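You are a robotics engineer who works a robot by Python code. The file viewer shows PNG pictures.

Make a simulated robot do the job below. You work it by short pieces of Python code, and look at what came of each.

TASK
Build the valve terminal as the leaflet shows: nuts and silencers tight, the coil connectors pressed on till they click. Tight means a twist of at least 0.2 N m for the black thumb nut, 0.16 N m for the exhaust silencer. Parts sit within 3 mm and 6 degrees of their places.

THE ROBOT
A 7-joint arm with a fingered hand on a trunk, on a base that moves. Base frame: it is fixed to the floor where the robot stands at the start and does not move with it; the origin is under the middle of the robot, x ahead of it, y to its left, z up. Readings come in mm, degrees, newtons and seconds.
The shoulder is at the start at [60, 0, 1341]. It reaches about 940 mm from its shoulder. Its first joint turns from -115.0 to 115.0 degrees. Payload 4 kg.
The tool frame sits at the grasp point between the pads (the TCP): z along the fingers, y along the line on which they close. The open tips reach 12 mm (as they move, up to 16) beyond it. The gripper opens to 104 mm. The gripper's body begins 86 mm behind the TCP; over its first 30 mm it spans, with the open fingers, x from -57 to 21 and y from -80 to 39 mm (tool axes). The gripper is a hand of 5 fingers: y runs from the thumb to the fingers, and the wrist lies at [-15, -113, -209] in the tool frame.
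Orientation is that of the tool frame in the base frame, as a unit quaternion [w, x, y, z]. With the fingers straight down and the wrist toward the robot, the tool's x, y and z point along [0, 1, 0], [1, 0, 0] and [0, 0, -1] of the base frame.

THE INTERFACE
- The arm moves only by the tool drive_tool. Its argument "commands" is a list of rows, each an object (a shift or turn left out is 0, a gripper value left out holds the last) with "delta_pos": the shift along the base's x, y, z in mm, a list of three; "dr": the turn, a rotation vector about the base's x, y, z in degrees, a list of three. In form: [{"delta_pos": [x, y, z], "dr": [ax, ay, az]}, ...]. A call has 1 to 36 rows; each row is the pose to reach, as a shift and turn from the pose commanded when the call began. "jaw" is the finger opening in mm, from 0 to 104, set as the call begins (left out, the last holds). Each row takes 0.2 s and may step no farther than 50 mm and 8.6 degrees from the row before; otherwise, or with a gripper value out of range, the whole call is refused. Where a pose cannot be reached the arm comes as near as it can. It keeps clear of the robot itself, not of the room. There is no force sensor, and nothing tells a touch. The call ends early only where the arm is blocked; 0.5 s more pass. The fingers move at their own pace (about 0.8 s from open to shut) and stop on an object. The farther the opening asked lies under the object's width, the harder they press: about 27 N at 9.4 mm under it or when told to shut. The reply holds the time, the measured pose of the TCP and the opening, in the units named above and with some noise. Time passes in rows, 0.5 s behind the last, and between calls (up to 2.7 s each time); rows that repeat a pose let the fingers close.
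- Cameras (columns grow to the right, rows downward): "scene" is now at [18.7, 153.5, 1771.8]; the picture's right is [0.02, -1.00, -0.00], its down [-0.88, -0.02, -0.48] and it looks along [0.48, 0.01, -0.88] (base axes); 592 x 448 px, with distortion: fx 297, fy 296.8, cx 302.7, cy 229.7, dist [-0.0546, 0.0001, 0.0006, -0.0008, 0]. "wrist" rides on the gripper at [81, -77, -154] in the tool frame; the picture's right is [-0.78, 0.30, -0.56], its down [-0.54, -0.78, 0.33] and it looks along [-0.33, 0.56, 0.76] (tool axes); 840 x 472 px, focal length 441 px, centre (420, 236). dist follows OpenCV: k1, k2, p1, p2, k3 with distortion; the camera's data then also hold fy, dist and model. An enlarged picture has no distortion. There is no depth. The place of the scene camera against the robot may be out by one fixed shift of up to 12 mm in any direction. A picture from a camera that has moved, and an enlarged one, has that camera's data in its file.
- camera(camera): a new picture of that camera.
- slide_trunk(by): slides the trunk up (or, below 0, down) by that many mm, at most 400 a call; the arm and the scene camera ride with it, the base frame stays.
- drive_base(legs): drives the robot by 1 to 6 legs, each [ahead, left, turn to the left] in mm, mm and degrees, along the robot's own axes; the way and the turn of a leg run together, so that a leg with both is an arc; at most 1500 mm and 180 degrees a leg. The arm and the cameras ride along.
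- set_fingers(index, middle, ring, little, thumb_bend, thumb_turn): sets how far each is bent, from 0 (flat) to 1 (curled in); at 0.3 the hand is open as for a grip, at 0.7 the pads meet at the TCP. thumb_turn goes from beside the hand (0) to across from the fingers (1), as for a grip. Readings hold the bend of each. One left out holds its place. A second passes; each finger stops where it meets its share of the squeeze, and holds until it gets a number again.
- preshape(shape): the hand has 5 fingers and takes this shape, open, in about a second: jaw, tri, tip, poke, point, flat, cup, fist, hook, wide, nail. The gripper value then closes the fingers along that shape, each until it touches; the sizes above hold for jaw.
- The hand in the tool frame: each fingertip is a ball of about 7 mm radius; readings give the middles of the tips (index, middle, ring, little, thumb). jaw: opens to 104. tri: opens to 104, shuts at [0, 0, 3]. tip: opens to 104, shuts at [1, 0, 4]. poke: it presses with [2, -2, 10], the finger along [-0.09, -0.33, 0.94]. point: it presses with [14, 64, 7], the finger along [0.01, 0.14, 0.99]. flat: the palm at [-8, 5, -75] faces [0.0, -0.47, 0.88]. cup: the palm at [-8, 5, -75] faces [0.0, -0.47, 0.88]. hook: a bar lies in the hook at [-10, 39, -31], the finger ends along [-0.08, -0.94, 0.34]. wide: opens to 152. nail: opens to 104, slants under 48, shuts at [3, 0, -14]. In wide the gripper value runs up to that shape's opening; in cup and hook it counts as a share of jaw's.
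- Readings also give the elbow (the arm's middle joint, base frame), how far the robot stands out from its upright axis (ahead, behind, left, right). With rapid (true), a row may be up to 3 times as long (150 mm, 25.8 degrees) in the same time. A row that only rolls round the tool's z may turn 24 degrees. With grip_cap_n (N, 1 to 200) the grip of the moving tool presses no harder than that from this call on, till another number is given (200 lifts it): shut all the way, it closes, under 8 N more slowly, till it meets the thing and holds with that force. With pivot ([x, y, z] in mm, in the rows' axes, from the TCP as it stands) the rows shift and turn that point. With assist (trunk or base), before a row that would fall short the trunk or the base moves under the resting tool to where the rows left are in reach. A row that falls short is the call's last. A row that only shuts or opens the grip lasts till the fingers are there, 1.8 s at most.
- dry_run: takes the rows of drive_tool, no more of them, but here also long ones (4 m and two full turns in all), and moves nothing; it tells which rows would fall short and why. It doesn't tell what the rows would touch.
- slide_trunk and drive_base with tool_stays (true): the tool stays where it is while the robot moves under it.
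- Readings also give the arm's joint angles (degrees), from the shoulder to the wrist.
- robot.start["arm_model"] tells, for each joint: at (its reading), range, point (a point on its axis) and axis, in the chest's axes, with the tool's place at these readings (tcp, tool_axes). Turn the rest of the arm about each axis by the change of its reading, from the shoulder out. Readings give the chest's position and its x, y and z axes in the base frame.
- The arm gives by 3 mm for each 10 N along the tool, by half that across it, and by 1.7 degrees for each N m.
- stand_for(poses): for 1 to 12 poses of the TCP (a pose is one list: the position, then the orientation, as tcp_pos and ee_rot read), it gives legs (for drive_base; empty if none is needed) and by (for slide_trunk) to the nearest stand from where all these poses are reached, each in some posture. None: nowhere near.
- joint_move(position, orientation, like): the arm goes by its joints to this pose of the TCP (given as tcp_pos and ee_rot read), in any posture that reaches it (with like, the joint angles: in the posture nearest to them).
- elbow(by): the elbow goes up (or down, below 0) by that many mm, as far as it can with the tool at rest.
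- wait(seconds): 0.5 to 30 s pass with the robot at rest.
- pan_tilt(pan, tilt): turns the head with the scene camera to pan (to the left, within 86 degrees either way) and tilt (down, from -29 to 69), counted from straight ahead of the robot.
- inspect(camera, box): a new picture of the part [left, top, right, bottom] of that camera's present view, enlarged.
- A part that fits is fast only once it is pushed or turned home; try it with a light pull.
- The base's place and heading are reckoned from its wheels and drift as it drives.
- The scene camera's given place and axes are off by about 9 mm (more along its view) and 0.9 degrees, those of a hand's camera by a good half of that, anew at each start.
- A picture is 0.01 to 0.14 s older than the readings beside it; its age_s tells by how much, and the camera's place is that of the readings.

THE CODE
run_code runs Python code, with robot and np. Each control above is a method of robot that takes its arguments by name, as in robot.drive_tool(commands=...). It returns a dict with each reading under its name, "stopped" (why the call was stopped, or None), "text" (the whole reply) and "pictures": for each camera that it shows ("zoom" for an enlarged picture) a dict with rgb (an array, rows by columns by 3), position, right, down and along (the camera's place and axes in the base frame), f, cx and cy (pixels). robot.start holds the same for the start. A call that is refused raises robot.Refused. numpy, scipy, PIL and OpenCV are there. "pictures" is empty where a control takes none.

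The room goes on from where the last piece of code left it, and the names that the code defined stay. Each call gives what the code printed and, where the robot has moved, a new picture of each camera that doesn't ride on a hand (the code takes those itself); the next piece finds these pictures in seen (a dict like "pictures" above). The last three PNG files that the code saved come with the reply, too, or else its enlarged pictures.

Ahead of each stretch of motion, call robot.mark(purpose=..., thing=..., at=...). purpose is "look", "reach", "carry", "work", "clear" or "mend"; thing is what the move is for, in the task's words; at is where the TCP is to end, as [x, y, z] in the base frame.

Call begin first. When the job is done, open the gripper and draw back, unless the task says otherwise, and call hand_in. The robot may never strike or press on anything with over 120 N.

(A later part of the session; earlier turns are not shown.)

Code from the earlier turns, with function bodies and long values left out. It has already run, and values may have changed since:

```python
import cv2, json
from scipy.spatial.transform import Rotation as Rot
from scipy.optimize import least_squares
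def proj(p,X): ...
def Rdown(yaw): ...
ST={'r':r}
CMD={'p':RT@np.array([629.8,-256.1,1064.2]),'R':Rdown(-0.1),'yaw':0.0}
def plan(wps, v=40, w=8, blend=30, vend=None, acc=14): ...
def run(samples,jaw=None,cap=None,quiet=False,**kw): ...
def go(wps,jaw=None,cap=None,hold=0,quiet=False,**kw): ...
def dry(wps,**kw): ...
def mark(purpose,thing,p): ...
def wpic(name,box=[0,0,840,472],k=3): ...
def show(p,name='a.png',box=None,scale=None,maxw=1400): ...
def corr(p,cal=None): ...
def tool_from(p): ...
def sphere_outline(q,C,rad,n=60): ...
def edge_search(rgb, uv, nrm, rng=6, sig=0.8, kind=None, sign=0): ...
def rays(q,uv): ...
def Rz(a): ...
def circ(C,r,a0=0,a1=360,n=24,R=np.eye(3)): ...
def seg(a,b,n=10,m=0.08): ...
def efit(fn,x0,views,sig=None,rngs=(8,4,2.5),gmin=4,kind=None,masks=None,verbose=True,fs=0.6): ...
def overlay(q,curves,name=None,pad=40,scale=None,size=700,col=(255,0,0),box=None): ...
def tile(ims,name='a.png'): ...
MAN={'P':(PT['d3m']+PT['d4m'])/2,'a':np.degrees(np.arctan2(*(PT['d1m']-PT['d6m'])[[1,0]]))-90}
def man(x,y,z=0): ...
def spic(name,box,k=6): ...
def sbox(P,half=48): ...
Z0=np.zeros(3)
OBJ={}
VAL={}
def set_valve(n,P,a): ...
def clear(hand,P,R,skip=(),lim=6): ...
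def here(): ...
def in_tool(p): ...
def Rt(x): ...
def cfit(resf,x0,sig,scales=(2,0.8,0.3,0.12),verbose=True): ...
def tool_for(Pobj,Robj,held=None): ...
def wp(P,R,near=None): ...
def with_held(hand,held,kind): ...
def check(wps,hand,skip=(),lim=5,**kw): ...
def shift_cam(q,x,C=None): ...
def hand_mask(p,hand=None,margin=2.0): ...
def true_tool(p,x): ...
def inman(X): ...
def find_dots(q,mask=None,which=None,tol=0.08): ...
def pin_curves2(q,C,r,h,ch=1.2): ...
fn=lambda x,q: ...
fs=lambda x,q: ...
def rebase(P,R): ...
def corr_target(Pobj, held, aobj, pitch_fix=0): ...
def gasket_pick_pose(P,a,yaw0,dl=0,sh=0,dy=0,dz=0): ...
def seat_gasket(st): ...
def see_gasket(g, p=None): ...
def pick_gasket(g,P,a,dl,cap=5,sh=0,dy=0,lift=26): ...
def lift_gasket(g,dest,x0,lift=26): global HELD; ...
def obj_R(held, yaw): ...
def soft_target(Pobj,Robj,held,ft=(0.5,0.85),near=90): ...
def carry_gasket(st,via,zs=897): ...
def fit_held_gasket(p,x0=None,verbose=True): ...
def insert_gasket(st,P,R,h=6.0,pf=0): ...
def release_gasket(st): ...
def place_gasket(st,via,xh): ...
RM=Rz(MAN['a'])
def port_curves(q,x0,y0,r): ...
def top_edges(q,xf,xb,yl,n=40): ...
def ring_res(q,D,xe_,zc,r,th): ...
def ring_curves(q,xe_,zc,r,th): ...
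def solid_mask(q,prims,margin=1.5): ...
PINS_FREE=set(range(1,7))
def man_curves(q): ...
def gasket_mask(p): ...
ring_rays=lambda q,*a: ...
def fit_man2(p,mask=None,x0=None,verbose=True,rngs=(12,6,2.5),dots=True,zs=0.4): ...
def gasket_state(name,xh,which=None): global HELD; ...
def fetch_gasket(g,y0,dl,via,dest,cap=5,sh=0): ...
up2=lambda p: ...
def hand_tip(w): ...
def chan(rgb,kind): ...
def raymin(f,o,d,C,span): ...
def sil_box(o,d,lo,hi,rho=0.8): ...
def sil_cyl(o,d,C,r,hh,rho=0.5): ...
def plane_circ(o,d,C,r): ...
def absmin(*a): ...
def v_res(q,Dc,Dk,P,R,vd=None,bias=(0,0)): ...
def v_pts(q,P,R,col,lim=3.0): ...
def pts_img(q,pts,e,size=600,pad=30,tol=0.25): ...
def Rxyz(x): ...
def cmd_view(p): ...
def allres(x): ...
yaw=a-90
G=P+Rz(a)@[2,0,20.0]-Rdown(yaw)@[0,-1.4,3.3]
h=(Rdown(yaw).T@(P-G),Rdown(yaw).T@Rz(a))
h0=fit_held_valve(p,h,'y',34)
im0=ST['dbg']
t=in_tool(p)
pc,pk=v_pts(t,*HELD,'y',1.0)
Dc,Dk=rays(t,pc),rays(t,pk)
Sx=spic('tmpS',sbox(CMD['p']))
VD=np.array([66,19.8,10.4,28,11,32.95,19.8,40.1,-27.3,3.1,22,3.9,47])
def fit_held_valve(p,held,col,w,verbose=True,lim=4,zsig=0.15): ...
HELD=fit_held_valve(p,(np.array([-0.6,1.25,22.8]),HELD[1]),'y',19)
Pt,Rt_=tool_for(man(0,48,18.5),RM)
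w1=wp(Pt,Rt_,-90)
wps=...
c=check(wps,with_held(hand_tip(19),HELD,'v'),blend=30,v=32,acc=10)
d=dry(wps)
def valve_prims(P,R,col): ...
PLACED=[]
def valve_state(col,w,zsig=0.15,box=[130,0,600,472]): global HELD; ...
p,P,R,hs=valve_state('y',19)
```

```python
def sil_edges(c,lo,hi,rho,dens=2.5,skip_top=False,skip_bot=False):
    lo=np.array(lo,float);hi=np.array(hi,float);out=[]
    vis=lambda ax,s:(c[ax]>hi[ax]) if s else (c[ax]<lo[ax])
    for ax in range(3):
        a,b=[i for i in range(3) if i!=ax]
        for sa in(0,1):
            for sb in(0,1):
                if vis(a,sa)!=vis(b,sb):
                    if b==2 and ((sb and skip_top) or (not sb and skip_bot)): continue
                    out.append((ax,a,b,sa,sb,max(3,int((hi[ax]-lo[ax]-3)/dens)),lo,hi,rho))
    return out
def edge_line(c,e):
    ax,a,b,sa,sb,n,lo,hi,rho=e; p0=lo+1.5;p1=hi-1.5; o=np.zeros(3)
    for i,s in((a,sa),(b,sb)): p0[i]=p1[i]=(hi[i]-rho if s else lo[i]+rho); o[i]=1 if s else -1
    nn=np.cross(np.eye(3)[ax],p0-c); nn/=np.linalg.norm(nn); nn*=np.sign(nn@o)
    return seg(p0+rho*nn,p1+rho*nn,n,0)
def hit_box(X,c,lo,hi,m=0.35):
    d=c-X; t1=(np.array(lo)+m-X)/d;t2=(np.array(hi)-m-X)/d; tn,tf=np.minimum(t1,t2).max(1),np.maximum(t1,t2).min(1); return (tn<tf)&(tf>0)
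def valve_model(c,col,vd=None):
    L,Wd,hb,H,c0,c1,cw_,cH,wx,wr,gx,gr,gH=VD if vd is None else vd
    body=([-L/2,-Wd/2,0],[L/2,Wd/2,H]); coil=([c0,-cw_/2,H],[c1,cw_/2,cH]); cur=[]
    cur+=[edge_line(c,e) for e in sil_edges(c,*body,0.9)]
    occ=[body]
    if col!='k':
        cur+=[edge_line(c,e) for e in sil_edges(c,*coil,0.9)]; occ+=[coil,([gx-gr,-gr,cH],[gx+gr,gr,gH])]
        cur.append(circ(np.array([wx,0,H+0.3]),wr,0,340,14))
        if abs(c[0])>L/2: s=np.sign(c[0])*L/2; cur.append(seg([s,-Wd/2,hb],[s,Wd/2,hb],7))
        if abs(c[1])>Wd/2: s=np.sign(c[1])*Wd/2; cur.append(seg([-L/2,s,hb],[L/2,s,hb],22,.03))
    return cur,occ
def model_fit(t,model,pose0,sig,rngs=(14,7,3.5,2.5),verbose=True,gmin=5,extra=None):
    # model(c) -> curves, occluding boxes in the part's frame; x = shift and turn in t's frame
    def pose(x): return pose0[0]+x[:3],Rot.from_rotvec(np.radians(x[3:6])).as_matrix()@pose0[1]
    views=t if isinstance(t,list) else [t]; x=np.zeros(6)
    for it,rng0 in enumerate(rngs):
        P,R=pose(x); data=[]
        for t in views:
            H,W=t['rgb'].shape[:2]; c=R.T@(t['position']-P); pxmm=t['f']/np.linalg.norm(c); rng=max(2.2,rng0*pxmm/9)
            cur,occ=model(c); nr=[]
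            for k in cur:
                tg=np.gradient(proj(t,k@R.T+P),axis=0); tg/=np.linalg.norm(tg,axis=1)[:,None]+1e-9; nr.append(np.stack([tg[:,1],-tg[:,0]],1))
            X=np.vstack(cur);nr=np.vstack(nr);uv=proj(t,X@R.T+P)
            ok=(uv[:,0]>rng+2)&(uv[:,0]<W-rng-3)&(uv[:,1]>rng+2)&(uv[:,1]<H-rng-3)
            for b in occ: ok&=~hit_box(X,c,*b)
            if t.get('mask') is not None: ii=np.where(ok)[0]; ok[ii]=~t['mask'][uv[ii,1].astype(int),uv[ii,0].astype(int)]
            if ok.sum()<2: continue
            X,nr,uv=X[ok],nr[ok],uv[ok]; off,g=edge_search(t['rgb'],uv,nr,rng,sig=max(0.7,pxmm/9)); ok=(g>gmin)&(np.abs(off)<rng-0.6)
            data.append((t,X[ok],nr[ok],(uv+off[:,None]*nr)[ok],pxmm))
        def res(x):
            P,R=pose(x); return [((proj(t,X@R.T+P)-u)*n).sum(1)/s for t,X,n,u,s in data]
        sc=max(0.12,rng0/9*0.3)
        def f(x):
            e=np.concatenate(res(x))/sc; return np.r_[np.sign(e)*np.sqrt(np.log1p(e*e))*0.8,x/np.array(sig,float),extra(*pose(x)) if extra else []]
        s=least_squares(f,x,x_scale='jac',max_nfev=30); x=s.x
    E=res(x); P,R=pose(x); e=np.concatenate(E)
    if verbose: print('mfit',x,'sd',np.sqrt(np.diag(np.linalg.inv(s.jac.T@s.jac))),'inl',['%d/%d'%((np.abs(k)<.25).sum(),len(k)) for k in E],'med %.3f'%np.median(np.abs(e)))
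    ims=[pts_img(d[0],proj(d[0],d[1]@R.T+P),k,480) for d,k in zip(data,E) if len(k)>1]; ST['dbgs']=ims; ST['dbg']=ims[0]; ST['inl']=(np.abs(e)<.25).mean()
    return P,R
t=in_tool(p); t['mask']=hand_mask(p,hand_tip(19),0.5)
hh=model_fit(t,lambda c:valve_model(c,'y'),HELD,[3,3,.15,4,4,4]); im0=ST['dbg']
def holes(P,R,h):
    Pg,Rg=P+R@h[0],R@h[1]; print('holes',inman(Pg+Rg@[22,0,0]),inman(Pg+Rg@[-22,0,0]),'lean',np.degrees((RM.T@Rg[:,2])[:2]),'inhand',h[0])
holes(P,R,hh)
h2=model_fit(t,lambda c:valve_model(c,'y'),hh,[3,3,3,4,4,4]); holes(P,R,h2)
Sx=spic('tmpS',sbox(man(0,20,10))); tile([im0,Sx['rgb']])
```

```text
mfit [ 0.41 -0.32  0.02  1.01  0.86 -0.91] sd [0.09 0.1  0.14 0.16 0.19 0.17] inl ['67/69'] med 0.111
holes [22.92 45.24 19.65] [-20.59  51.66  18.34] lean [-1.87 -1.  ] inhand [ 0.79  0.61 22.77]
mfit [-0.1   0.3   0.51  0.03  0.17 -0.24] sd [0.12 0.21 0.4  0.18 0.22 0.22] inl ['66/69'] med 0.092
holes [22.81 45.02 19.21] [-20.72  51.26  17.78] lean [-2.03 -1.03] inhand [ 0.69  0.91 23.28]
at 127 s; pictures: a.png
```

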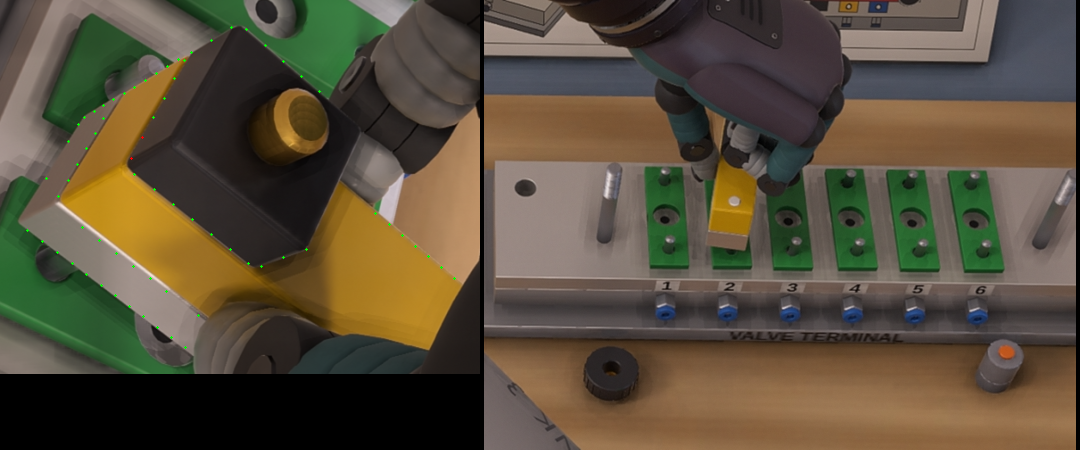

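```python
def caps_mask(q,hand,P,R,margin=1.5):
    H,W=q['rgb'].shape[:2]; m=np.zeros((H,W),np.uint8)
    for X,r_,nm in zip(*hand): cv2.fillPoly(m,[sphere_outline(q,P+R@X,r_+margin,12).astype(np.int32)],1)
    pal=np.array([[x,y,z] for x in(-60,24) for y,z in((35,-75),(-45,-95),(-90,-150),(-20,-190),(-150,-210))])
    cv2.fillConvexPoly(m,cv2.convexHull(proj(q,pal@R.T+P).astype(np.int32)),1)
    return m>0
SX=[np.zeros(6)]
def both_views(hand,heldprims,box=[130,0,600,472],scene=True,k=3.5,verbose=True,sc=None):
    p=wpic('tmp',box,k=k); P0,R0=tool_from(p); x0=np.r_[CMD['p']-P0,0,0,0]; q0=shift_cam(corr(p),x0)
    hp=heldprims(CMD['p'],R0) if heldprims else []
    hm=hand_mask(p,hand,1.0); xm=fit_man2(p,hm|solid_mask(q0,PLACED+hp,2.5),x0,verbose=verbose)
    assert ST['man_ok'][0]>0.5*ST['man_ok'][1] and ST['man_ok'][0]>20,ST['man_ok']
    P,R=true_tool(p,xm); q=shift_cam(corr(p),xm); q['mask']=hm; V=[q]
    ST['im_w']=overlay(q,[ST['manfit'][0]],box=[0,0,q['rgb'].shape[1],q['rgb'].shape[0]],size=560)
    if scene:
        s=spic('tmpS',sbox(man(0,np.clip(inman(P)[1],-45,45),10) if sc is None else sc)); s0=shift_cam(corr(s),SX[0]); hm=caps_mask(s0,hand,P,R)
        xs=fit_man2(s,hm|solid_mask(s0,PLACED+hp,2.5),SX[0],rngs=(6,3,2.5),dots=False,verbose=verbose)
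        if ST['man_ok'][0]>40 and ST['man_ok'][0]>0.55*ST['man_ok'][1]:
            SX[0]=np.r_[xs[:2],SX[0][2:]]; qs=shift_cam(corr(s),xs); qs['mask']=hm; V.append(qs)
        else: print('scene view not anchored')
    print('tool-cmd',P-CMD['p']); return V,P,R
def valve_state(col,w,zsig=0.4,scene=True):
    global HELD
    V,P,R=both_views(hand_tip(w),lambda P,R:valve_prims(P+R@HELD[0],R@HELD[1],col),scene=scene)
    Pg,Rg=model_fit(V,lambda c:valve_model(c,col),(P+R@HELD[0],R@HELD[1]),[3,3,zsig,4,4,4],rngs=(20,12,7,3.5,2.5))
    HELD=(R.T@(Pg-P),R.T@Rg); holes(P,R,HELD); tile([ST['im_w']]+ST['dbgs'])
    return P,R,np.array([inman(Pg+Rg@[s,0,0]) for s in(22,-22)])
HELD=hh
P,R,hs=valve_state('y',19,zsig=2)
```

```text
man2 [ 3.16 -0.56  0.79  0.03 -0.01  0.03] sd [0.04 0.04 0.08] edges 199/219 dots 3
man2 [ 0.09 -0.03 -0.18  0.   -0.   -0.02] sd [0.3  0.11 0.34] edges 167/245 dots 0
tool-cmd [-0.06 -0.05  0.45]
mfit [-0.41 -0.27  1.89 -2.63  1.84 -1.56] sd [0.1  0.05 0.08 0.14 0.15 0.09] inl ['55/55', '34/71'] med 0.116
holes [22.41 44.39 20.94] [-20.93  51.95  20.73] lean [0.01 1.66] inhand [ 0.35  0.94 20.9 ]
at 127 s; pictures: a.png
```

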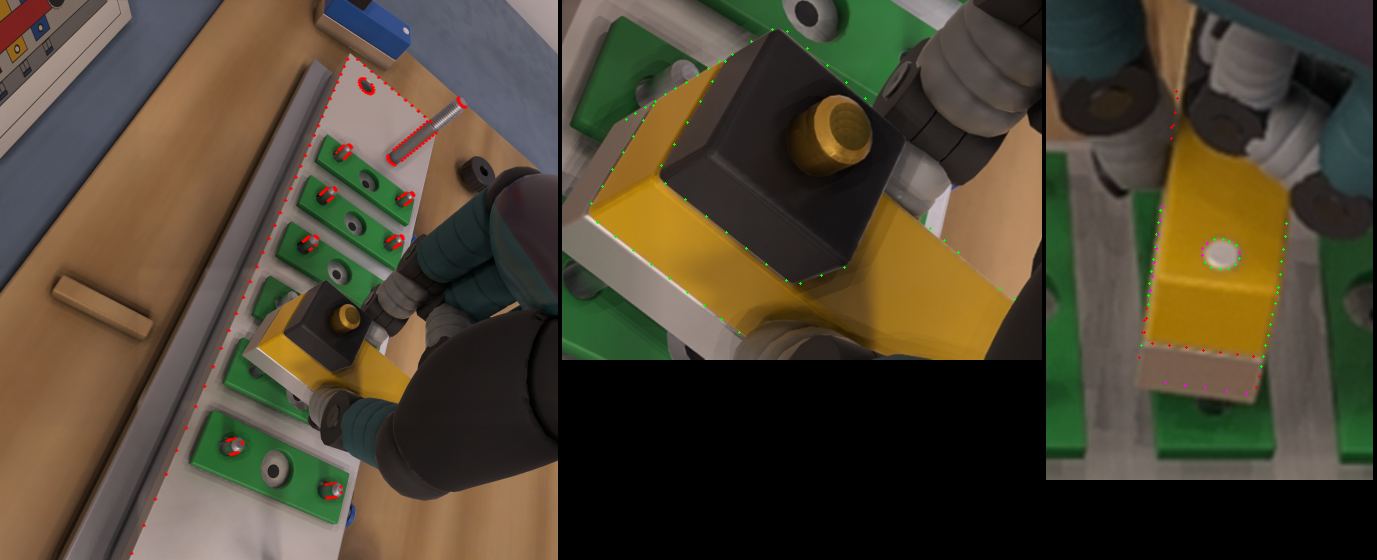

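```python
VD=np.array([66,19.6,12.3,30,11.1,32.9,19.7,42,-27.3,3.1,22,3.9,49])
HELD=(HELD[0]+[0,0,2],HELD[1])
V,P,R=both_views(hand_tip(19),lambda P,R:valve_prims(P+R@HELD[0],R@HELD[1],'y'))
Pg,Rg=model_fit(V,lambda c:valve_model(c,'y'),(P+R@HELD[0],R@HELD[1]),[3,3,2,4,4,4],rngs=(12,7,3.5,2.5))
def dimfit(V,Pg,Rg,col,idx):
    oks={}
    def fn(x,q):
        vd=VD.copy(); vd[idx]=x[6:]; Rr=Rot.from_rotvec(np.radians(x[3:6])).as_matrix()@Rg; c=Rg.T@(q['position']-Pg)
        cur,occ=valve_model(c,col,vd); cur0,occ0=valve_model(c,col,VD); out=[]
        for k,k0 in zip(cur,cur0):
            k=k if len(k)==len(k0) else np.array([k[0]+(k[-1]-k[0])*u for u in np.linspace(0,1,len(k0))])
            ok=np.ones(len(k0),bool)
            for b in occ0: ok&=~hit_box(k0,c,*b)
            if ok.sum()>2: out.append(k[ok]@Rr.T+Pg+x[:3])
        return out
    return efit(fn,np.r_[np.zeros(6),VD[idx]],V,sig=[2,2,2,2,2,2]+[0.5]*len(idx),rngs=(4,2.5,2.5))
x=dimfit(V,Pg,Rg,'y',[0,1,2,3,4,6,7,8,9])
HELD=(R.T@(Pg-P),R.T@Rg); holes(P,R,HELD); tile(ST['dbgs'])
```

```text
man2 [ 3.18 -0.55  0.83  0.04 -0.02  0.03] sd [0.03 0.04 0.07] edges 201/218 dots 4
man2 [ 0.09 -0.03 -0.18  0.   -0.   -0.02] sd [0.3  0.11 0.34] edges 166/243 dots 0
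tool-cmd [-0.04 -0.05  0.5 ]
mfit [ 0.32  0.16 -0.23  0.2  -0.26  0.52] sd [0.07 0.04 0.08 0.12 0.11 0.08] inl ['72/72', '34/73'] med 0.130
fit [  0.15  -0.2   -0.58  -0.22  -0.38  -0.19  65.61  19.79  13.34  30.25  10.87  19.2   42.49 -26.8    2.95] sd [0.09 0.08 0.14 0.15 0.13 0.09 0.12 0.08 0.09 0.15 0.08 0.12 0.19 0.17 0.1 ] n,inl,med [(75, 68, 0.16), (76, 62, 0.36)]
holes [22.74 44.69 18.85] [-20.67  51.87  18.47] lean [-0.27  1.45] inhand [ 0.67  0.77 23.11]
at 127 s; pictures: a.png
```

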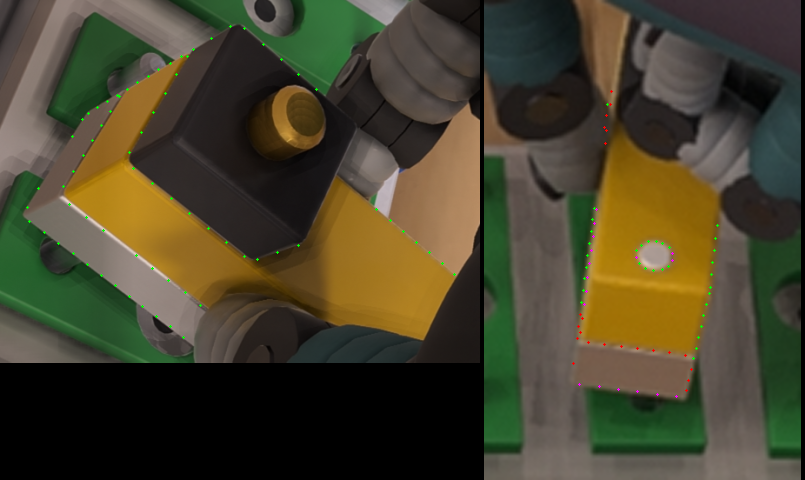

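```python
VD=np.array([65.8,19.8,13.2,30.1,10.95,32.9,19.4,42.3,-26.9,3.0,22,3.9,49.3])
Pg,Rg=model_fit(V,lambda c:valve_model(c,'y'),(Pg,Rg),[3,3,2,4,4,4],rngs=(7,3.5,2.5)); HELD=(R.T@(Pg-P),R.T@Rg); holes(P,R,HELD)
def valve_target(st,h,flip=0): return wp(*tool_for(man(0,112-32*st,h),Rz(MAN['a']+flip)))
rebase(P,R)
r=go([valve_target(2,16.3)],v=5,w=4,acc=4)
P,R,hs=valve_state('y',19,zsig=1)
```

```text
mfit [ 0.04 -0.15 -0.38 -0.18 -0.2  -0.25] sd [0.07 0.04 0.07 0.11 0.11 0.08] inl ['74/74', '46/72'] med 0.098
holes [22.76 44.45 18.56] [-20.62  51.81  18.  ] lean [-0.46  1.63] inhand [ 0.72  0.91 23.49]
rebase [-0.04 -0.05  0.5 ] 0.23 [-0.28 -0.41  0.  ]
t 128.5 cmd [ 599.82 -309.48  864.39] -81.8 err [-2.87 -0.1  -1.19] [-0.09 -0.15 -0.46] jaw 16.1 tips [0.6, 14.9, 4.7] [-0.1, -14.9, 2.1] q [-46  72 -56  82  21  49  83]
man2 [1.45 0.23 0.13 0.01 0.   0.01] sd [0.03 0.04 0.07] edges 188/207 dots 4
man2 [ 0.04 -0.08 -0.2   0.01 -0.   -0.02] sd [0.3  0.11 0.35] edges 171/242 dots 0
tool-cmd [-0.67  0.31  0.07]
mfit [-1.61  2.39 -0.22  2.93  0.38 -0.16] sd [0.09 0.06 0.1  0.17 0.16 0.13] inl ['37/38', '19/48'] med 0.136
holes [19.8  50.46 16.07] [-24.19  50.87  16.24] lean [ 0.19 -2.81] inhand [-0.54 -1.67 23.75]
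at 128 s; pictures: scene, a.png
```

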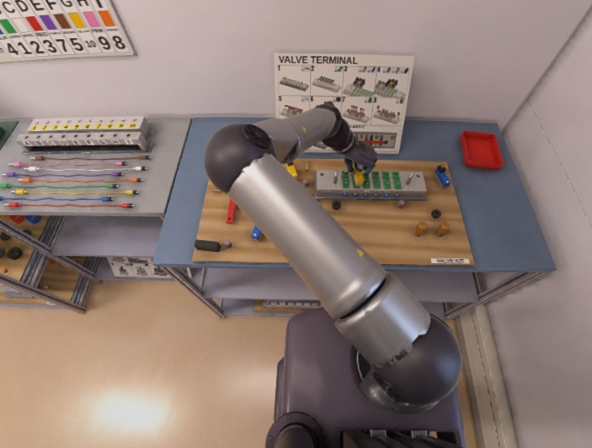

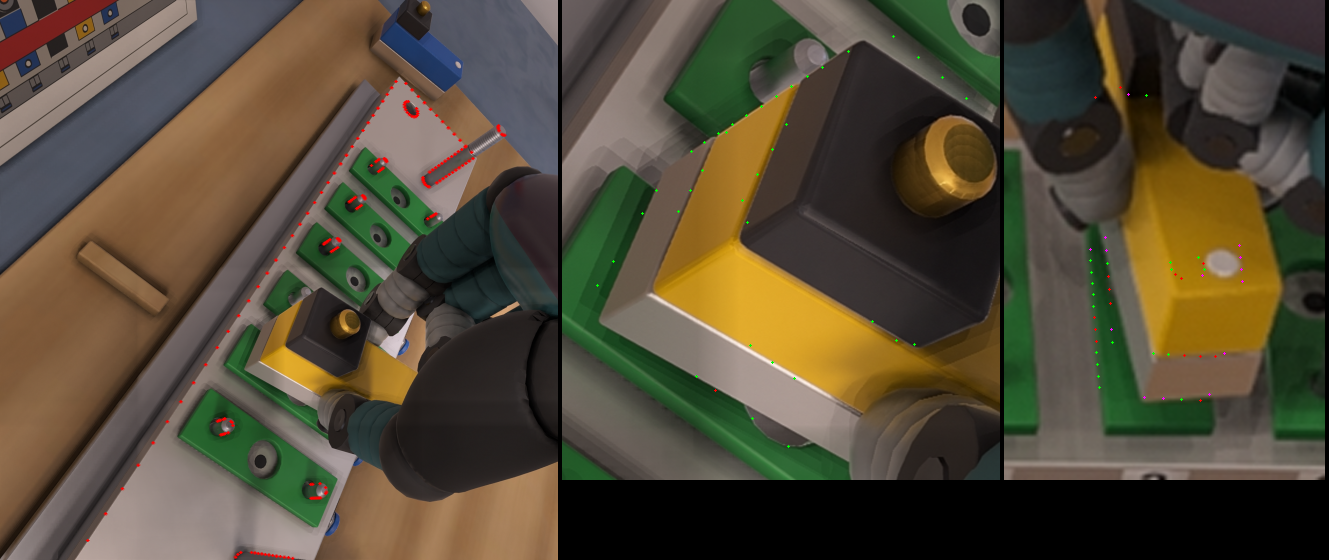

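```python
def multi_fit(V,model,pose0,sig,starts,**kw):
    best=None
    for dx in starts:
        dx=np.array(dx,float); p0=(pose0[0]+dx[:3],Rot.from_rotvec(np.radians(dx[3:])).as_matrix()@pose0[1])
        try: h=model_fit(V,model,p0,sig,verbose=False,**kw)
        except Exception as e: continue
        sc=ST['ninl']
        if best is None or sc>best[0]: best=(sc,h)
    return model_fit(V,model,best[1],sig,rngs=(5,3,2.5))
import inspect as _i
_mf=model_fit
def model_fit(t,model,pose0,sig,**kw):
    P,R=_mf(t,model,pose0,sig,**kw); n=0
    for v in (t if isinstance(t,list) else [t]):
        c=R.T@(v['position']-P); cur,occ=model(c); X=np.vstack(cur); nr=[]
        for k in cur:
            tg=np.gradient(proj(v,k@R.T+P),axis=0); tg/=np.linalg.norm(tg,axis=1)[:,None]+1e-9; nr.append(np.stack([tg[:,1],-tg[:,0]],1))
        nr=np.vstack(nr); uv=proj(v,X@R.T+P); H,W=v['rgb'].shape[:2]; ok=(uv[:,0]>6)&(uv[:,0]<W-7)&(uv[:,1]>6)&(uv[:,1]<H-7)
        for b in occ: ok&=~hit_box(X,c,*b)
        if v.get('mask') is not None: ii=np.where(ok)[0]; ok[ii]=~v['mask'][uv[ii,1].astype(int),uv[ii,0].astype(int)]
        if ok.sum()>2:
            off,g=edge_search(v['rgb'],uv[ok],nr[ok],3); n+=(np.minimum(g,25)/25*(np.abs(off)<1.6)).sum()
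    ST['ninl']=n; return P,R
def valve_state(col,w,zsig=0.6,scene=True,starts=None,base=None):
    global HELD
    if base is not None: HELD=base
    V,P,R=both_views(hand_tip(w),lambda P,R:valve_prims(P+R@HELD[0],R@HELD[1],col),scene=scene); ST['V']=V
    Pg,Rg=multi_fit(V,lambda c:valve_model(c,col),(P+R@HELD[0],R@HELD[1]),[3,3,zsig,4,4,6],starts or [np.zeros(6)],rngs=(20,12,7,3.5))
    HELD=(R.T@(Pg-P),R.T@Rg); holes(P,R,HELD); print('score',ST['ninl'],'inhand rot',np.degrees(Rot.from_matrix(HELD[1]@NOM.T).as_rotvec())); tile(ST['dbgs'])
    return P,R,np.array([inman(Pg+Rg@[s,0,0]) for s in(22,-22)])
NOM=h[1]
P,R,hs=valve_state('y',19,base=(np.array([0.3,0.8,23.5]),NOM),starts=[[0,0,0,0,0,a] for a in(-12,-8,-4,0,4,8)])
```

```text
man2 [ 1.45  0.23  0.13  0.01 -0.    0.01] sd [0.03 0.04 0.07] edges 189/207 dots 4
man2 [ 0.03 -0.08 -0.18  0.   -0.   -0.02] sd [0.3  0.11 0.34] edges 170/245 dots 0
tool-cmd [-0.67  0.31  0.07]
mfit [-0.   -0.   -0.01 -0.    0.01 -0.01] sd [0.07 0.05 0.07 0.09 0.12 0.08] inl ['72/72', '54/73'] med 0.075
holes [18.97 50.73 15.81] [-24.66  45.15  16.74] lean [ 1.48 -2.07] inhand [-1.53  0.95 23.66]
score 131.21521 inhand rot [2.27 0.48 0.07]
at 128 s; pictures: a.png
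```

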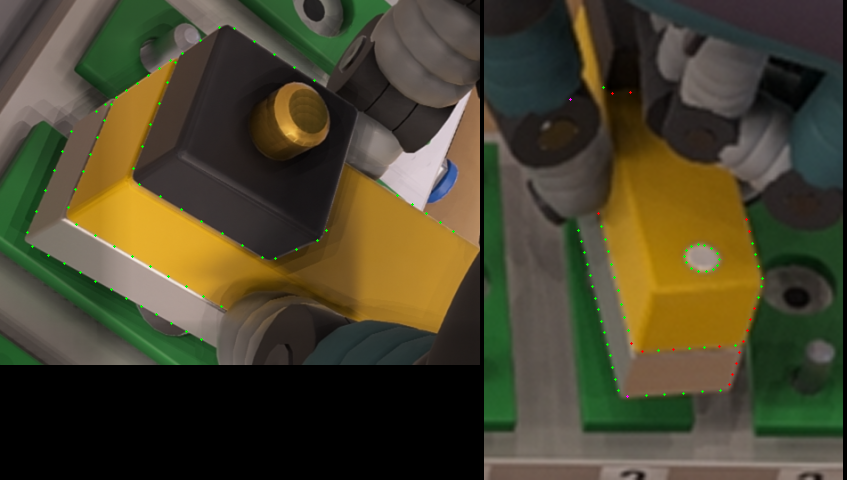

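```python
rebase(P,R)
r=go([valve_target(2,16.0)],v=5,w=4,acc=4,cap=10)
P,R,hs=valve_state('y',19,starts=[[0,0,0,0,0,a] for a in(0,-4,4,8)])
```

```text
rebase [-0.67  0.31  0.07] -0.38 [-0.14  0.15  0.  ]
t 129.5 cmd [ 601.63 -308.44  864.17] -89.5 err [-1.86 -0.17 -1.57] [0.15 0.01 0.33] jaw 17.5 tips [0.6, 14.9, 4.7] [-0.2, -15.2, 2.5] q [-46  75 -58  79  22  55  90]
man2 [ 3.07 -0.06  0.6   0.07 -0.02  0.05] sd [0.03 0.04 0.07] edges 190/206 dots 4
man2 [ 0.2  -0.06 -0.17  0.    0.   -0.02] sd [0.3  0.11 0.35] edges 165/243 dots 0
tool-cmd [ 0.48  0.12 -0.99]
mfit [-0.   -0.   -0.   -0.    0.01 -0.01] sd [0.07 0.04 0.06 0.08 0.12 0.07] inl ['74/74', '58/76'] med 0.060
holes [22.33 49.24 14.84] [-21.65  48.07  15.03] lean [0.23 0.61] inhand [-1.63  0.46 23.72]
score 128.90291 inhand rot [ 1.5   0.39 -1.12]
at 130 s; pictures: scene, a.png
```

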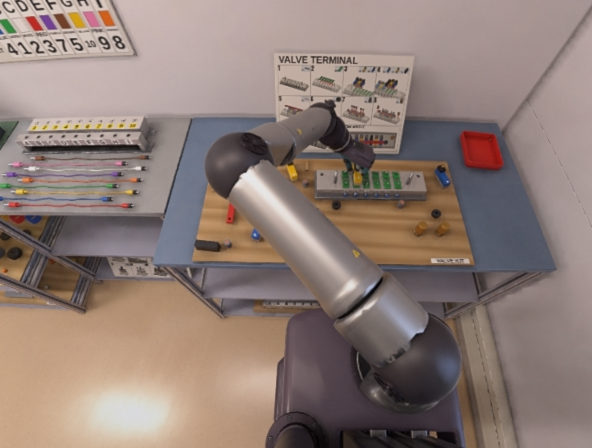

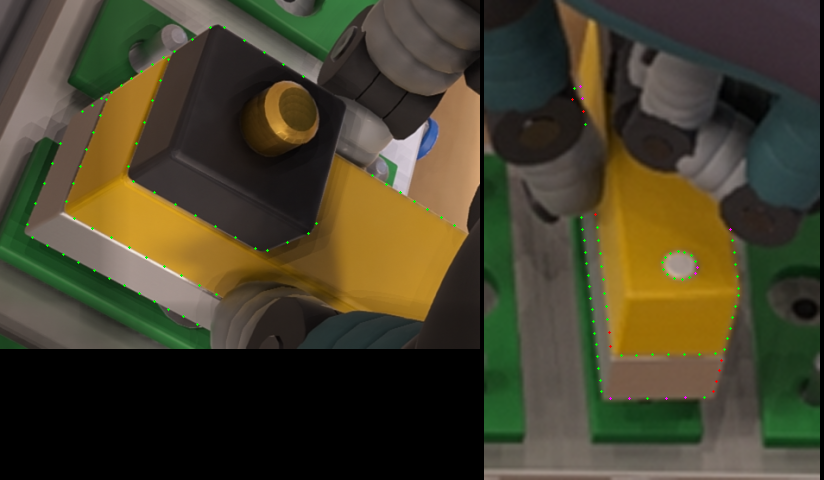

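```python
def descend(w2,w3,fr=(0.08,0.22,0.42,0.65,0.87,1.0),v=3):
    s=plan([w2],v=v,w=3,acc=4); last=s[-1]; e=np.r_[w3[0],w3[1],w3[2]]
    return run(s+[last+(e-last)*u for u in fr])
rebase(P,R)
r=descend(valve_target(2,14.7),valve_target(2,9),fr=(0.15,0.4,0.7,1))
P,R,hs=valve_state('y',19,zsig=3,starts=[[0,0,z_,0,0,0] for z_ in(0,2.5,5)])
```

```text
rebase [ 0.48  0.12 -0.99] 0.35 [ 0.15 -0.13  0.  ]
t 131.1 cmd [ 601.71 -309.28  857.28] -90.7 err [-0.54 -0.3  -1.48] [-0.14 -0.29 -0.15] jaw 17.6 tips [0.6, 14.9, 4.7] [-0.2, -15.2, 2.5] q [-46  76 -57  78  22  55  92]
man2 [ 2.97  0.87  0.29  0.06 -0.03  0.1 ] sd [0.03 0.04 0.07] edges 194/212 dots 4
man2 [ 0.21 -0.09 -0.19  0.01  0.   -0.02] sd [0.3  0.11 0.34] edges 164/242 dots 0
tool-cmd [ 0.59 -0.04  0.55]
mfit [-0.   -0.   -0.   -0.01  0.   -0.  ] sd [0.07 0.04 0.06 0.09 0.11 0.07] inl ['75/75', '54/73'] med 0.052
holes [22.75 47.7   9.64] [-21.25  48.1    9.67] lean [0.04 0.15] inhand [-1.54  0.43 23.62]
score 131.54663 inhand rot [ 1.56  0.19 -0.58]
at 131 s; pictures: scene, a.png
```

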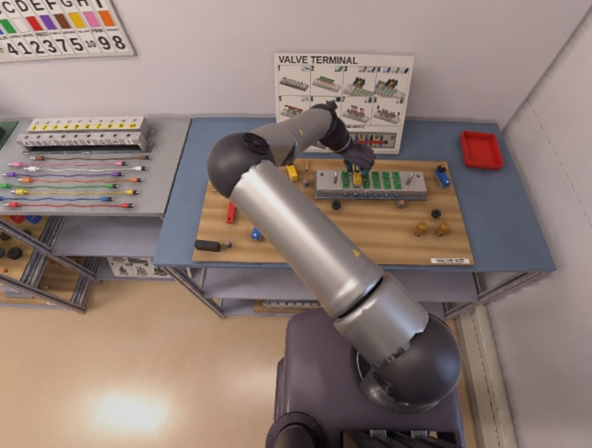

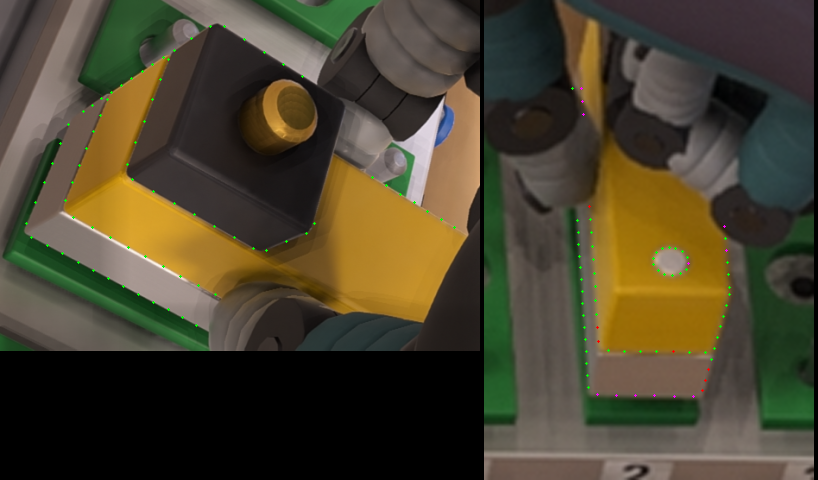

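```python
rebase(P,R)
mark('carry','yellow valve',valve_target(2,2.4)[0])
r=go([valve_target(2,2.4)],v=3,w=3,acc=3)
mark('clear','yellow valve',CMD['p']+[0,0,60])
r=run([here()],jaw=33,cap=200)
def seat_valve(st,col):
    P=man(0,112-32*st,3); PLACED.extend(valve_prims(P,RM,col)); PINS_FREE.discard(st); set_valve('k' if col=='k' else f'v{st}',P,MAN['a'])
    if col=='k': OBJ[f'v{st}']=OBJ.pop('k')
def seated_check(st,col,w):
    V,P,R=both_views(hand_tip(w),lambda P,R:valve_prims(man(0,112-32*st,3),RM,col),verbose=False)
    Pg,Rg=model_fit(V,lambda c:valve_model(c,col),(man(0,112-32*st,3),RM),[2,2,2,2,2,2],rngs=(10,5,3,2.5)); tile(ST['dbgs'])
    print('seated',inman(Pg),np.degrees(Rot.from_matrix(RM.T@Rg).as_rotvec())); return P,R
P,R=seated_check(2,'y',33); seat_valve(2,'y')
def valve_pick_pose(P,a,near,hgt=24,dx=0,dy=0):
    yaw=a+360*np.round((near-a)/360)
    return (P+[0,0,hgt]-Rdown(yaw)@[0.3+dx,-1.0+dy,2.8],yaw,Z0)
for n,y0,off in(('b2',0,[-1.5,-1,0.5]),('b1',130,[-2.5,-2,0.5]),('k',85,[-1,-1,0.5]),('y2',0,[-2,-1,.5]),('b3',0,[1,-1,.5])):
    VAL[n]=(VAL[n][0]+off,VAL[n][1]); set_valve(n,*VAL[n]); w_=valve_pick_pose(*VAL[n],y0); print(n,w_[:2],clear(hand_tip(80),w_[0],Rdown(w_[1]),lim=9))
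```

```text
rebase [ 0.59 -0.04  0.55] 0.01 [-0.2   0.16 -0.  ]
t 132.0 cmd [ 601.52 -309.27  850.58] -90.1 err [-2.45 -1.25  1.32] [ 0.31  0.04 -0.55] jaw 17.6 tips [0.6, 14.9, 4.7] [-0.2, -15.2, 2.5] q [-45  76 -57  78  23  55  92]
t 133.5 cmd [ 601.52 -309.27  850.58] -90.1 err [-3.03 -0.66  0.22] [ 0.31  0.04 -0.55] jaw 35.8 tips [-0.6, 24.8, 4.1] [-0.3, -25.1, 3.5] q [-45  76 -57  78  23  55  92]
tool-cmd [-0.16 -0.28  0.48]
mfit [-0.27 -0.33  0.9  -0.43 -0.02 -0.68] sd [0.06 0.04 0.05 0.1  0.1  0.06] inl ['84/84', '78/90'] med 0.087
seated [-0.27 47.67  3.9 ] [-0.43 -0.02 -0.68]
b2 (array([430.48, -23.61, 816.1 ]), np.float64(-12.005195743609884)) [('b2', 'midM', 5.4)]
b1 (array([518.88,  10.71, 816.1 ]), np.float64(129.92260559096218)) [('b1', 'midM', 5.4)]
k (array([372.52, 116.59, 816.1 ]), np.float64(85.53940870252954)) [('k', 'thD', 6.3), ('c4', 'thD', -1.3)]
y2 (array([ 646.99, -109.72,  816.1 ]), np.float64(19.026599250337213)) [('y2', 'midM', 5.4)]
b3 (array([ 636.58, -598.76,  816.1 ]), np.float64(14.120353604896822)) [('b3', 'midM', 5.4)]
at 134 s; pictures: scene, a.png
```

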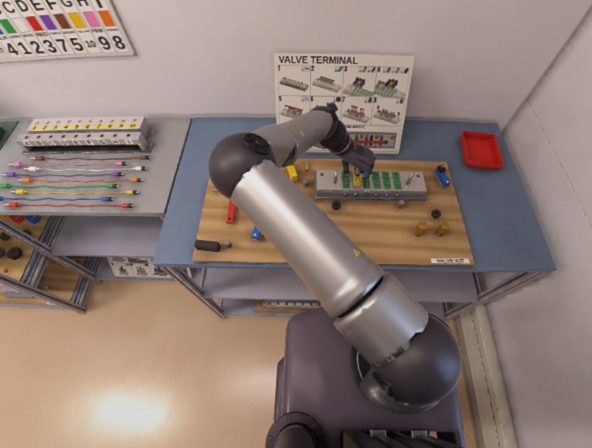

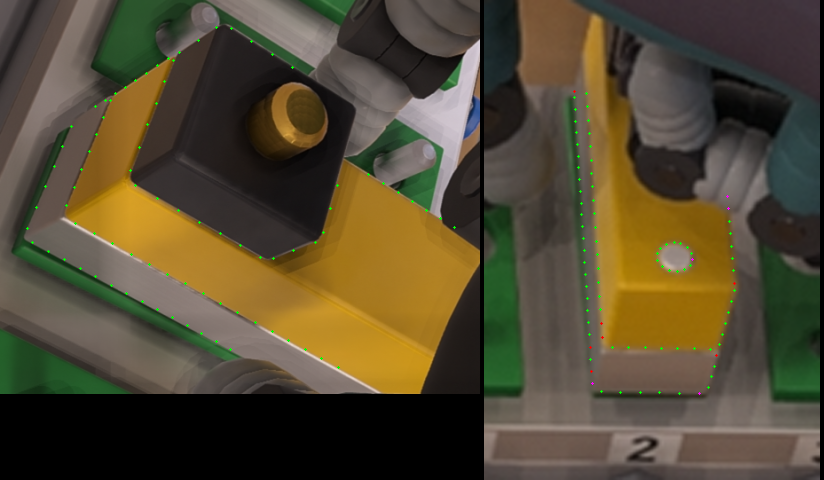

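```python
SEAT=3.8
def see_valve(n,col,w):
    p=wpic('tmp',[200,120,600,472],k=3.5); t=in_tool(p); t['mask']=hand_mask(p,hand_tip(w),1.0); P,a=VAL[n]; Rc=CMD['R']
    st=[[0,0,0,0,0,0]]+[[dx,dy,0,0,0,0] for dx in(-2.5,2.5) for dy in(-2.5,2.5)]
    Pt,Rt_=multi_fit([t],lambda c:valve_model(c,col),(Rc.T@(P-CMD['p']),Rc.T@Rz(a)),[4,4,0.8,.4,.4,4],st,rngs=(20,12,7,3.5))
    Pn=CMD['p']+Rc@Pt; Rn=Rc@Rt_; an=a+np.degrees(Rot.from_matrix(Rn@Rz(-a)).as_rotvec()[2]); print('shift',Pn-P,an-a,'score',ST['ninl']); return Pn,an
def approach_valve(n,col,y0,via,jaw=80,jaw0=None,dz=34,**kw):
    w0=valve_pick_pose(*VAL[n],y0,**kw); w1=(w0[0]+[0,0,dz],)+w0[1:]
    wps=via+[(w1[0]+[0,0,25],)+w0[1:],w1]
    c=check(wps,hand_tip(jaw),blend=25); d=dry(wps); print(d); assert c>1.5 and 'every row' in d
    mark('reach',{'y':'yellow valve','b':'blue valve','k':'blanking plate'}[col],w0[0]); go(wps,jaw=jaw,cap=200,blend=25)
    P,a=see_valve(n,col,jaw); tile(ST['dbgs']); return P,a
def grab_valve(n,col,P,a,st,cap=10,jaw=80,**kw):
    global HELD,NOM
    assert np.linalg.norm(P-VAL[n][0])<6
    VAL[n]=(P,a); set_valve(n,P,a); w0=valve_pick_pose(P,a,CMD['yaw'],**kw); print(clear(hand_tip(jaw),w0[0],Rdown(w0[1]),lim=5))
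    go([(w0[0]+[0,0,22],)+w0[1:],w0],v=12,w=4,acc=7,blend=5)
    run([here()],jaw=0,cap=cap)
    mark('carry',{'y':'yellow valve','b':'blue valve','k':'blanking plate'}[col],man(0,112-32*st,30))
    go([(w0[0]+[0,0,30],None)],v=10,acc=8); OBJ.pop(n)
    NOM=Rdown(0).T@np.eye(3); h=(Rdown(w0[1]).T@(P-w0[0])+[0,1,0],Rdown(w0[1]).T@Rz(a))
    p=wpic('tmp',[200,120,600,472],k=3.5); t=in_tool(p); t['mask']=hand_mask(p,hand_tip(66),1.0)
    HELD=multi_fit([t],lambda c:valve_model(c,col),h,[3,3,0.8,4,5,4],[[0,0,0,0,0,0],[0,0,0,0,5,0],[0,0,0,0,-5,0],[0,2,0,0,0,0],[0,-2,0,0,0,0]],rngs=(20,12,7,3.5))
    print('held',HELD[0],np.degrees(Rot.from_matrix(HELD[1]@NOM.T).as_rotvec()),ST['ninl']); tile(ST['dbgs'])
P,a=approach_valve('b2','b',0,[(CMD['p']+[0,0,62],None),([520,-180,915],-45,Z0)])
```

```text
rows 15 clearance {}
every row is in reach

t 137.1 cmd [430.48 -23.61 850.1 ] -12.0 err [-2.6  -0.26 -0.1 ] [-0.09  0.21 -0.49] jaw 77.3 tips [0.2, 46.8, 4.3] [0.6, -48.0, 2.5] q [-86  59 -45 111  12   9  63]
mfit [-0.    0.02  0.01 -0.02  0.01 -0.01] sd [0.07 0.07 0.19 0.13 0.1  0.07] inl ['132/138'] med 0.051
shift [-0.59  0.19 -0.47] 0.5157075999748137 score 102.51645
at 137 s; pictures: scene, a.png
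```

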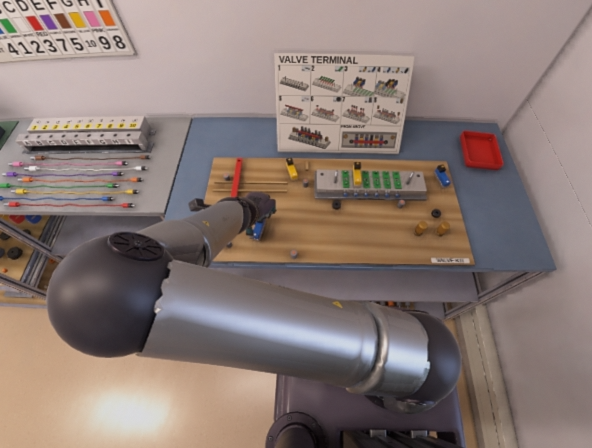

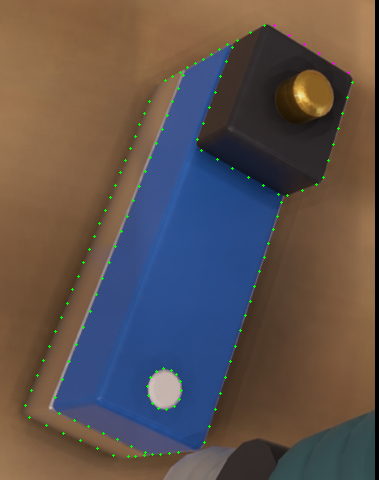

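```python
grab_valve('b2','b',P,a,3)
```

```text
[]
t 138.6 cmd [429.9  -23.4  815.63] -11.5 err [-2.62 -0.68  0.07] [-0.09  0.21 -0.27] jaw 77.3 tips [0.2, 46.8, 4.3] [0.6, -48.0, 2.5] q [-84  64 -42 109  13   5  64]
t 140.8 cmd [429.9  -23.4  815.63] -11.5 err [-2.71 -0.63  0.07] [-0.03  0.36 -0.18] jaw 61.0 tips [-0.2, 37.8, 4.5] [0.2, -37.8, 2.8] q [-84  63 -42 109  13   5  64]
t 142.3 cmd [429.9  -23.4  845.63] -11.5 err [-3.29 -0.62 -1.83] [-0.03  0.36 -0.18] jaw 61.0 tips [-0.2, 37.8, 4.5] [0.2, -37.8, 2.8] q [-86  59 -44 111  12   8  63]
mfit [ 0.    0.03  0.   -0.06  0.01 -0.03] sd [0.08 0.1  0.19 0.16 0.12 0.09] inl ['104/104'] med 0.033
held [-0.57  1.24 27.86] [-0.25  0.17  0.67] 85.19117
at 142 s; pictures: scene, a.png
```

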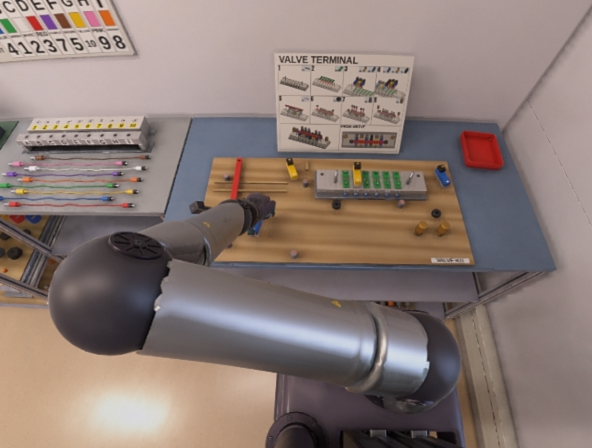

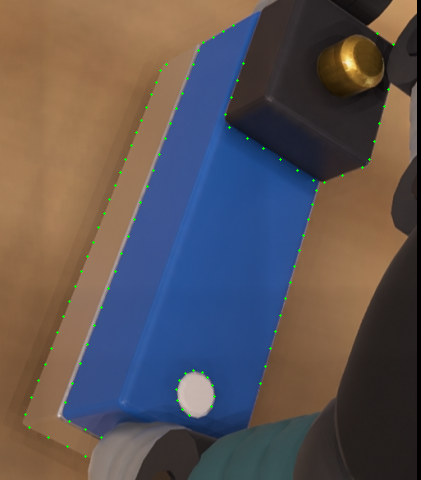

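```python
def carry_valve(st,via,up=40):
    w1=wp(*tool_for(man(0,112-32*st,18.5),RM),0)
    wps=via+[(w1[0]+[0,0,up],)+w1[1:],w1]
    c=check(wps,with_held(hand_tip(62),HELD,'v'),blend=22,v=34,acc=11); d=dry(wps); print(d); assert c>2 and 'every' in d
    go(wps,blend=22,v=34,acc=11)
carry_valve(3,[(CMD['p']+[5,-25,40],None),([530,-300,912],0,Z0)])
P,R,hs=valve_state('b',62,starts=[[0,0,0,0,0,0],[0,0,0,0,0,2],[0,0,0,0,0,-2]])
```

```text
rows 16 clearance {}
every row is in reach

t 146.1 cmd [ 599.04 -341.71  870.95] 1.1 err [-1.75 -0.62 -2.05] [-0.07  0.41 -0.58] jaw 61.0 tips [-0.2, 37.8, 4.5] [0.2, -37.8, 2.8] q [  2  46  -5 104 -45  -9  42]
man2 [ 1.93  1.05  1.37 -0.    0.05  0.09] sd [0.08 0.02 0.14] edges 85/97 dots 1
man2 [ 0.21 -0.2  -0.09  0.01  0.   -0.02] sd [0.3  0.12 0.35] edges 143/200 dots 0
tool-cmd [-0.39 -1.41 -0.45]
mfit [ 0.03 -0.01 -0.03  0.    0.    0.  ] sd [0.09 0.04 0.11 0.1  0.14 0.07] inl ['100/100', '54/65'] med 0.052
holes [21.44 14.44 17.59] [-22.56  14.82  17.94] lean [ 0.45 -0.11] inhand [-0.45  1.25 28.14]
score 130.92264 inhand rot [-0.14  0.42  0.66]
at 146 s; pictures: scene, a.png
```

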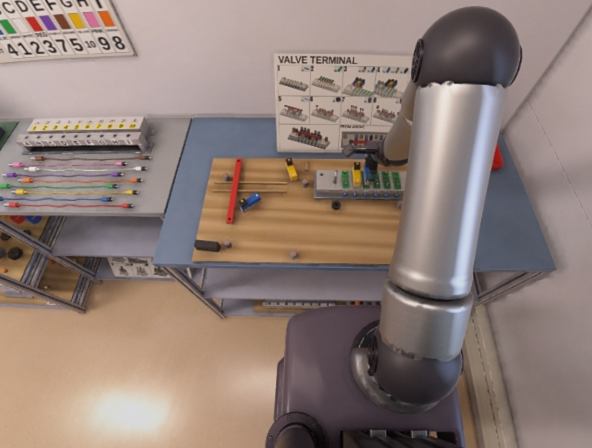

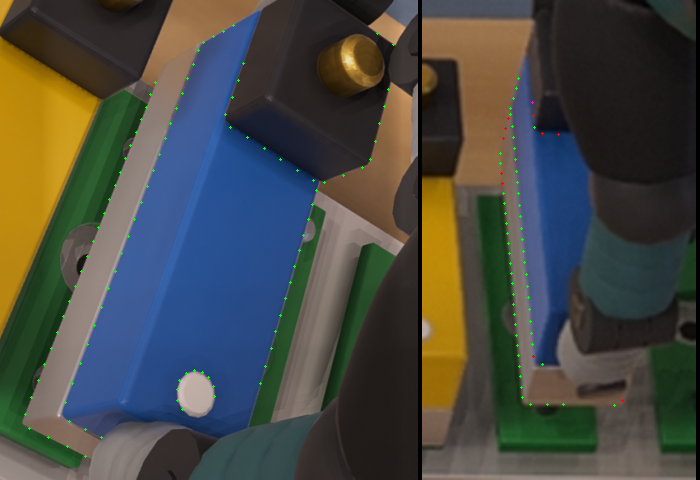

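```python
def insert_valve(st,col,P,R):
    rebase(P,R)
    descend(valve_target(st,16.2),valve_target(st,SEAT-0.7),fr=(0.07,0.18,0.35,0.55,0.75,0.92,1))
    return valve_state(col,62,zsig=4,starts=[[0,0,z_,0,0,0] for z_ in(0,4,9)])
P,R,hs=insert_valve(3,'b',P,R)
```

```text
rebase [-0.39 -1.41 -0.45] -0.50 [ 0.34 -0.14  0.  ]
t 148.2 cmd [ 598.97 -341.7   855.83] 1.1 err [-1.82 -0.66 -0.63] [ 0.21  0.01 -0.06] jaw 61.0 tips [-0.2, 37.8, 4.5] [0.2, -37.8, 2.8] q [  0  48  -8 104 -42 -12  40]
man2 [ 2.02 -0.07  0.18  0.02  0.04  0.05] sd [0.06 0.02 0.13] edges 97/116 dots 1
man2 [ 0.32 -0.19 -0.12  0.01  0.   -0.  ] sd [0.32 0.12 0.36] edges 123/166 dots 0
tool-cmd [-0.47  0.79  0.66]
mfit [ 0.    0.    0.02 -0.01  0.01 -0.  ] sd [0.1  0.04 0.13 0.12 0.16 0.08] inl ['97/97', '51/65'] med 0.108
holes [21.45 16.58  4.13] [-22.55  16.65   4.18] lean [0.08 0.56] inhand [-0.67  1.16 27.75]
score 110.54552 inhand rot [-0.05 -0.21  0.75]
at 148 s; pictures: scene, a.png
```

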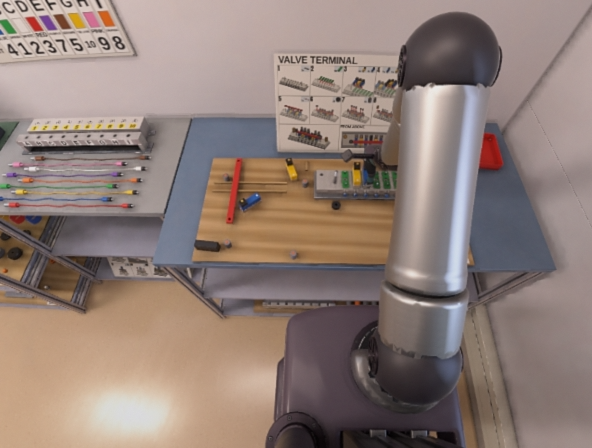

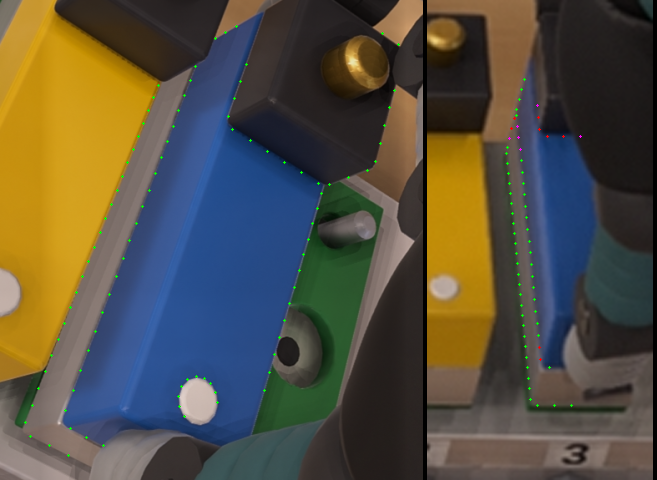

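```python
def release_valve(st,col,jaw=80):
    mark('clear',{'y':'yellow valve','b':'blue valve','k':'blanking plate'}[col],CMD['p']+[0,0,50]); run([here()],jaw=jaw,cap=200,quiet=True); seat_valve(st,col)
release_valve(3,'b')
P,a=approach_valve('b1','b',130,[(CMD['p']+[0,0,55],None),([540,-220,915],60,Z0)])
```

```text
rows 21 clearance {}
every row is in reach

t 154.5 cmd [518.88  10.71 850.1 ] 129.9 err [-2.59  0.16  0.5 ] [-0.37  0.32  0.23] jaw 81.5 tips [-0.3, 48.1, 4.4] [-0.5, -48.1, 3.8] q [  6  94  82  62 -53  73 -83]
mfit [-0.07  0.05  0.22  0.02  0.03  0.  ] sd [0.06 0.07 0.17 0.12 0.09 0.07] inl ['136/136'] med 0.055
shift [ 0.15  0.19 -1.87] -0.39225714326190086 score 96.81571
at 155 s; pictures: scene, a.png
```

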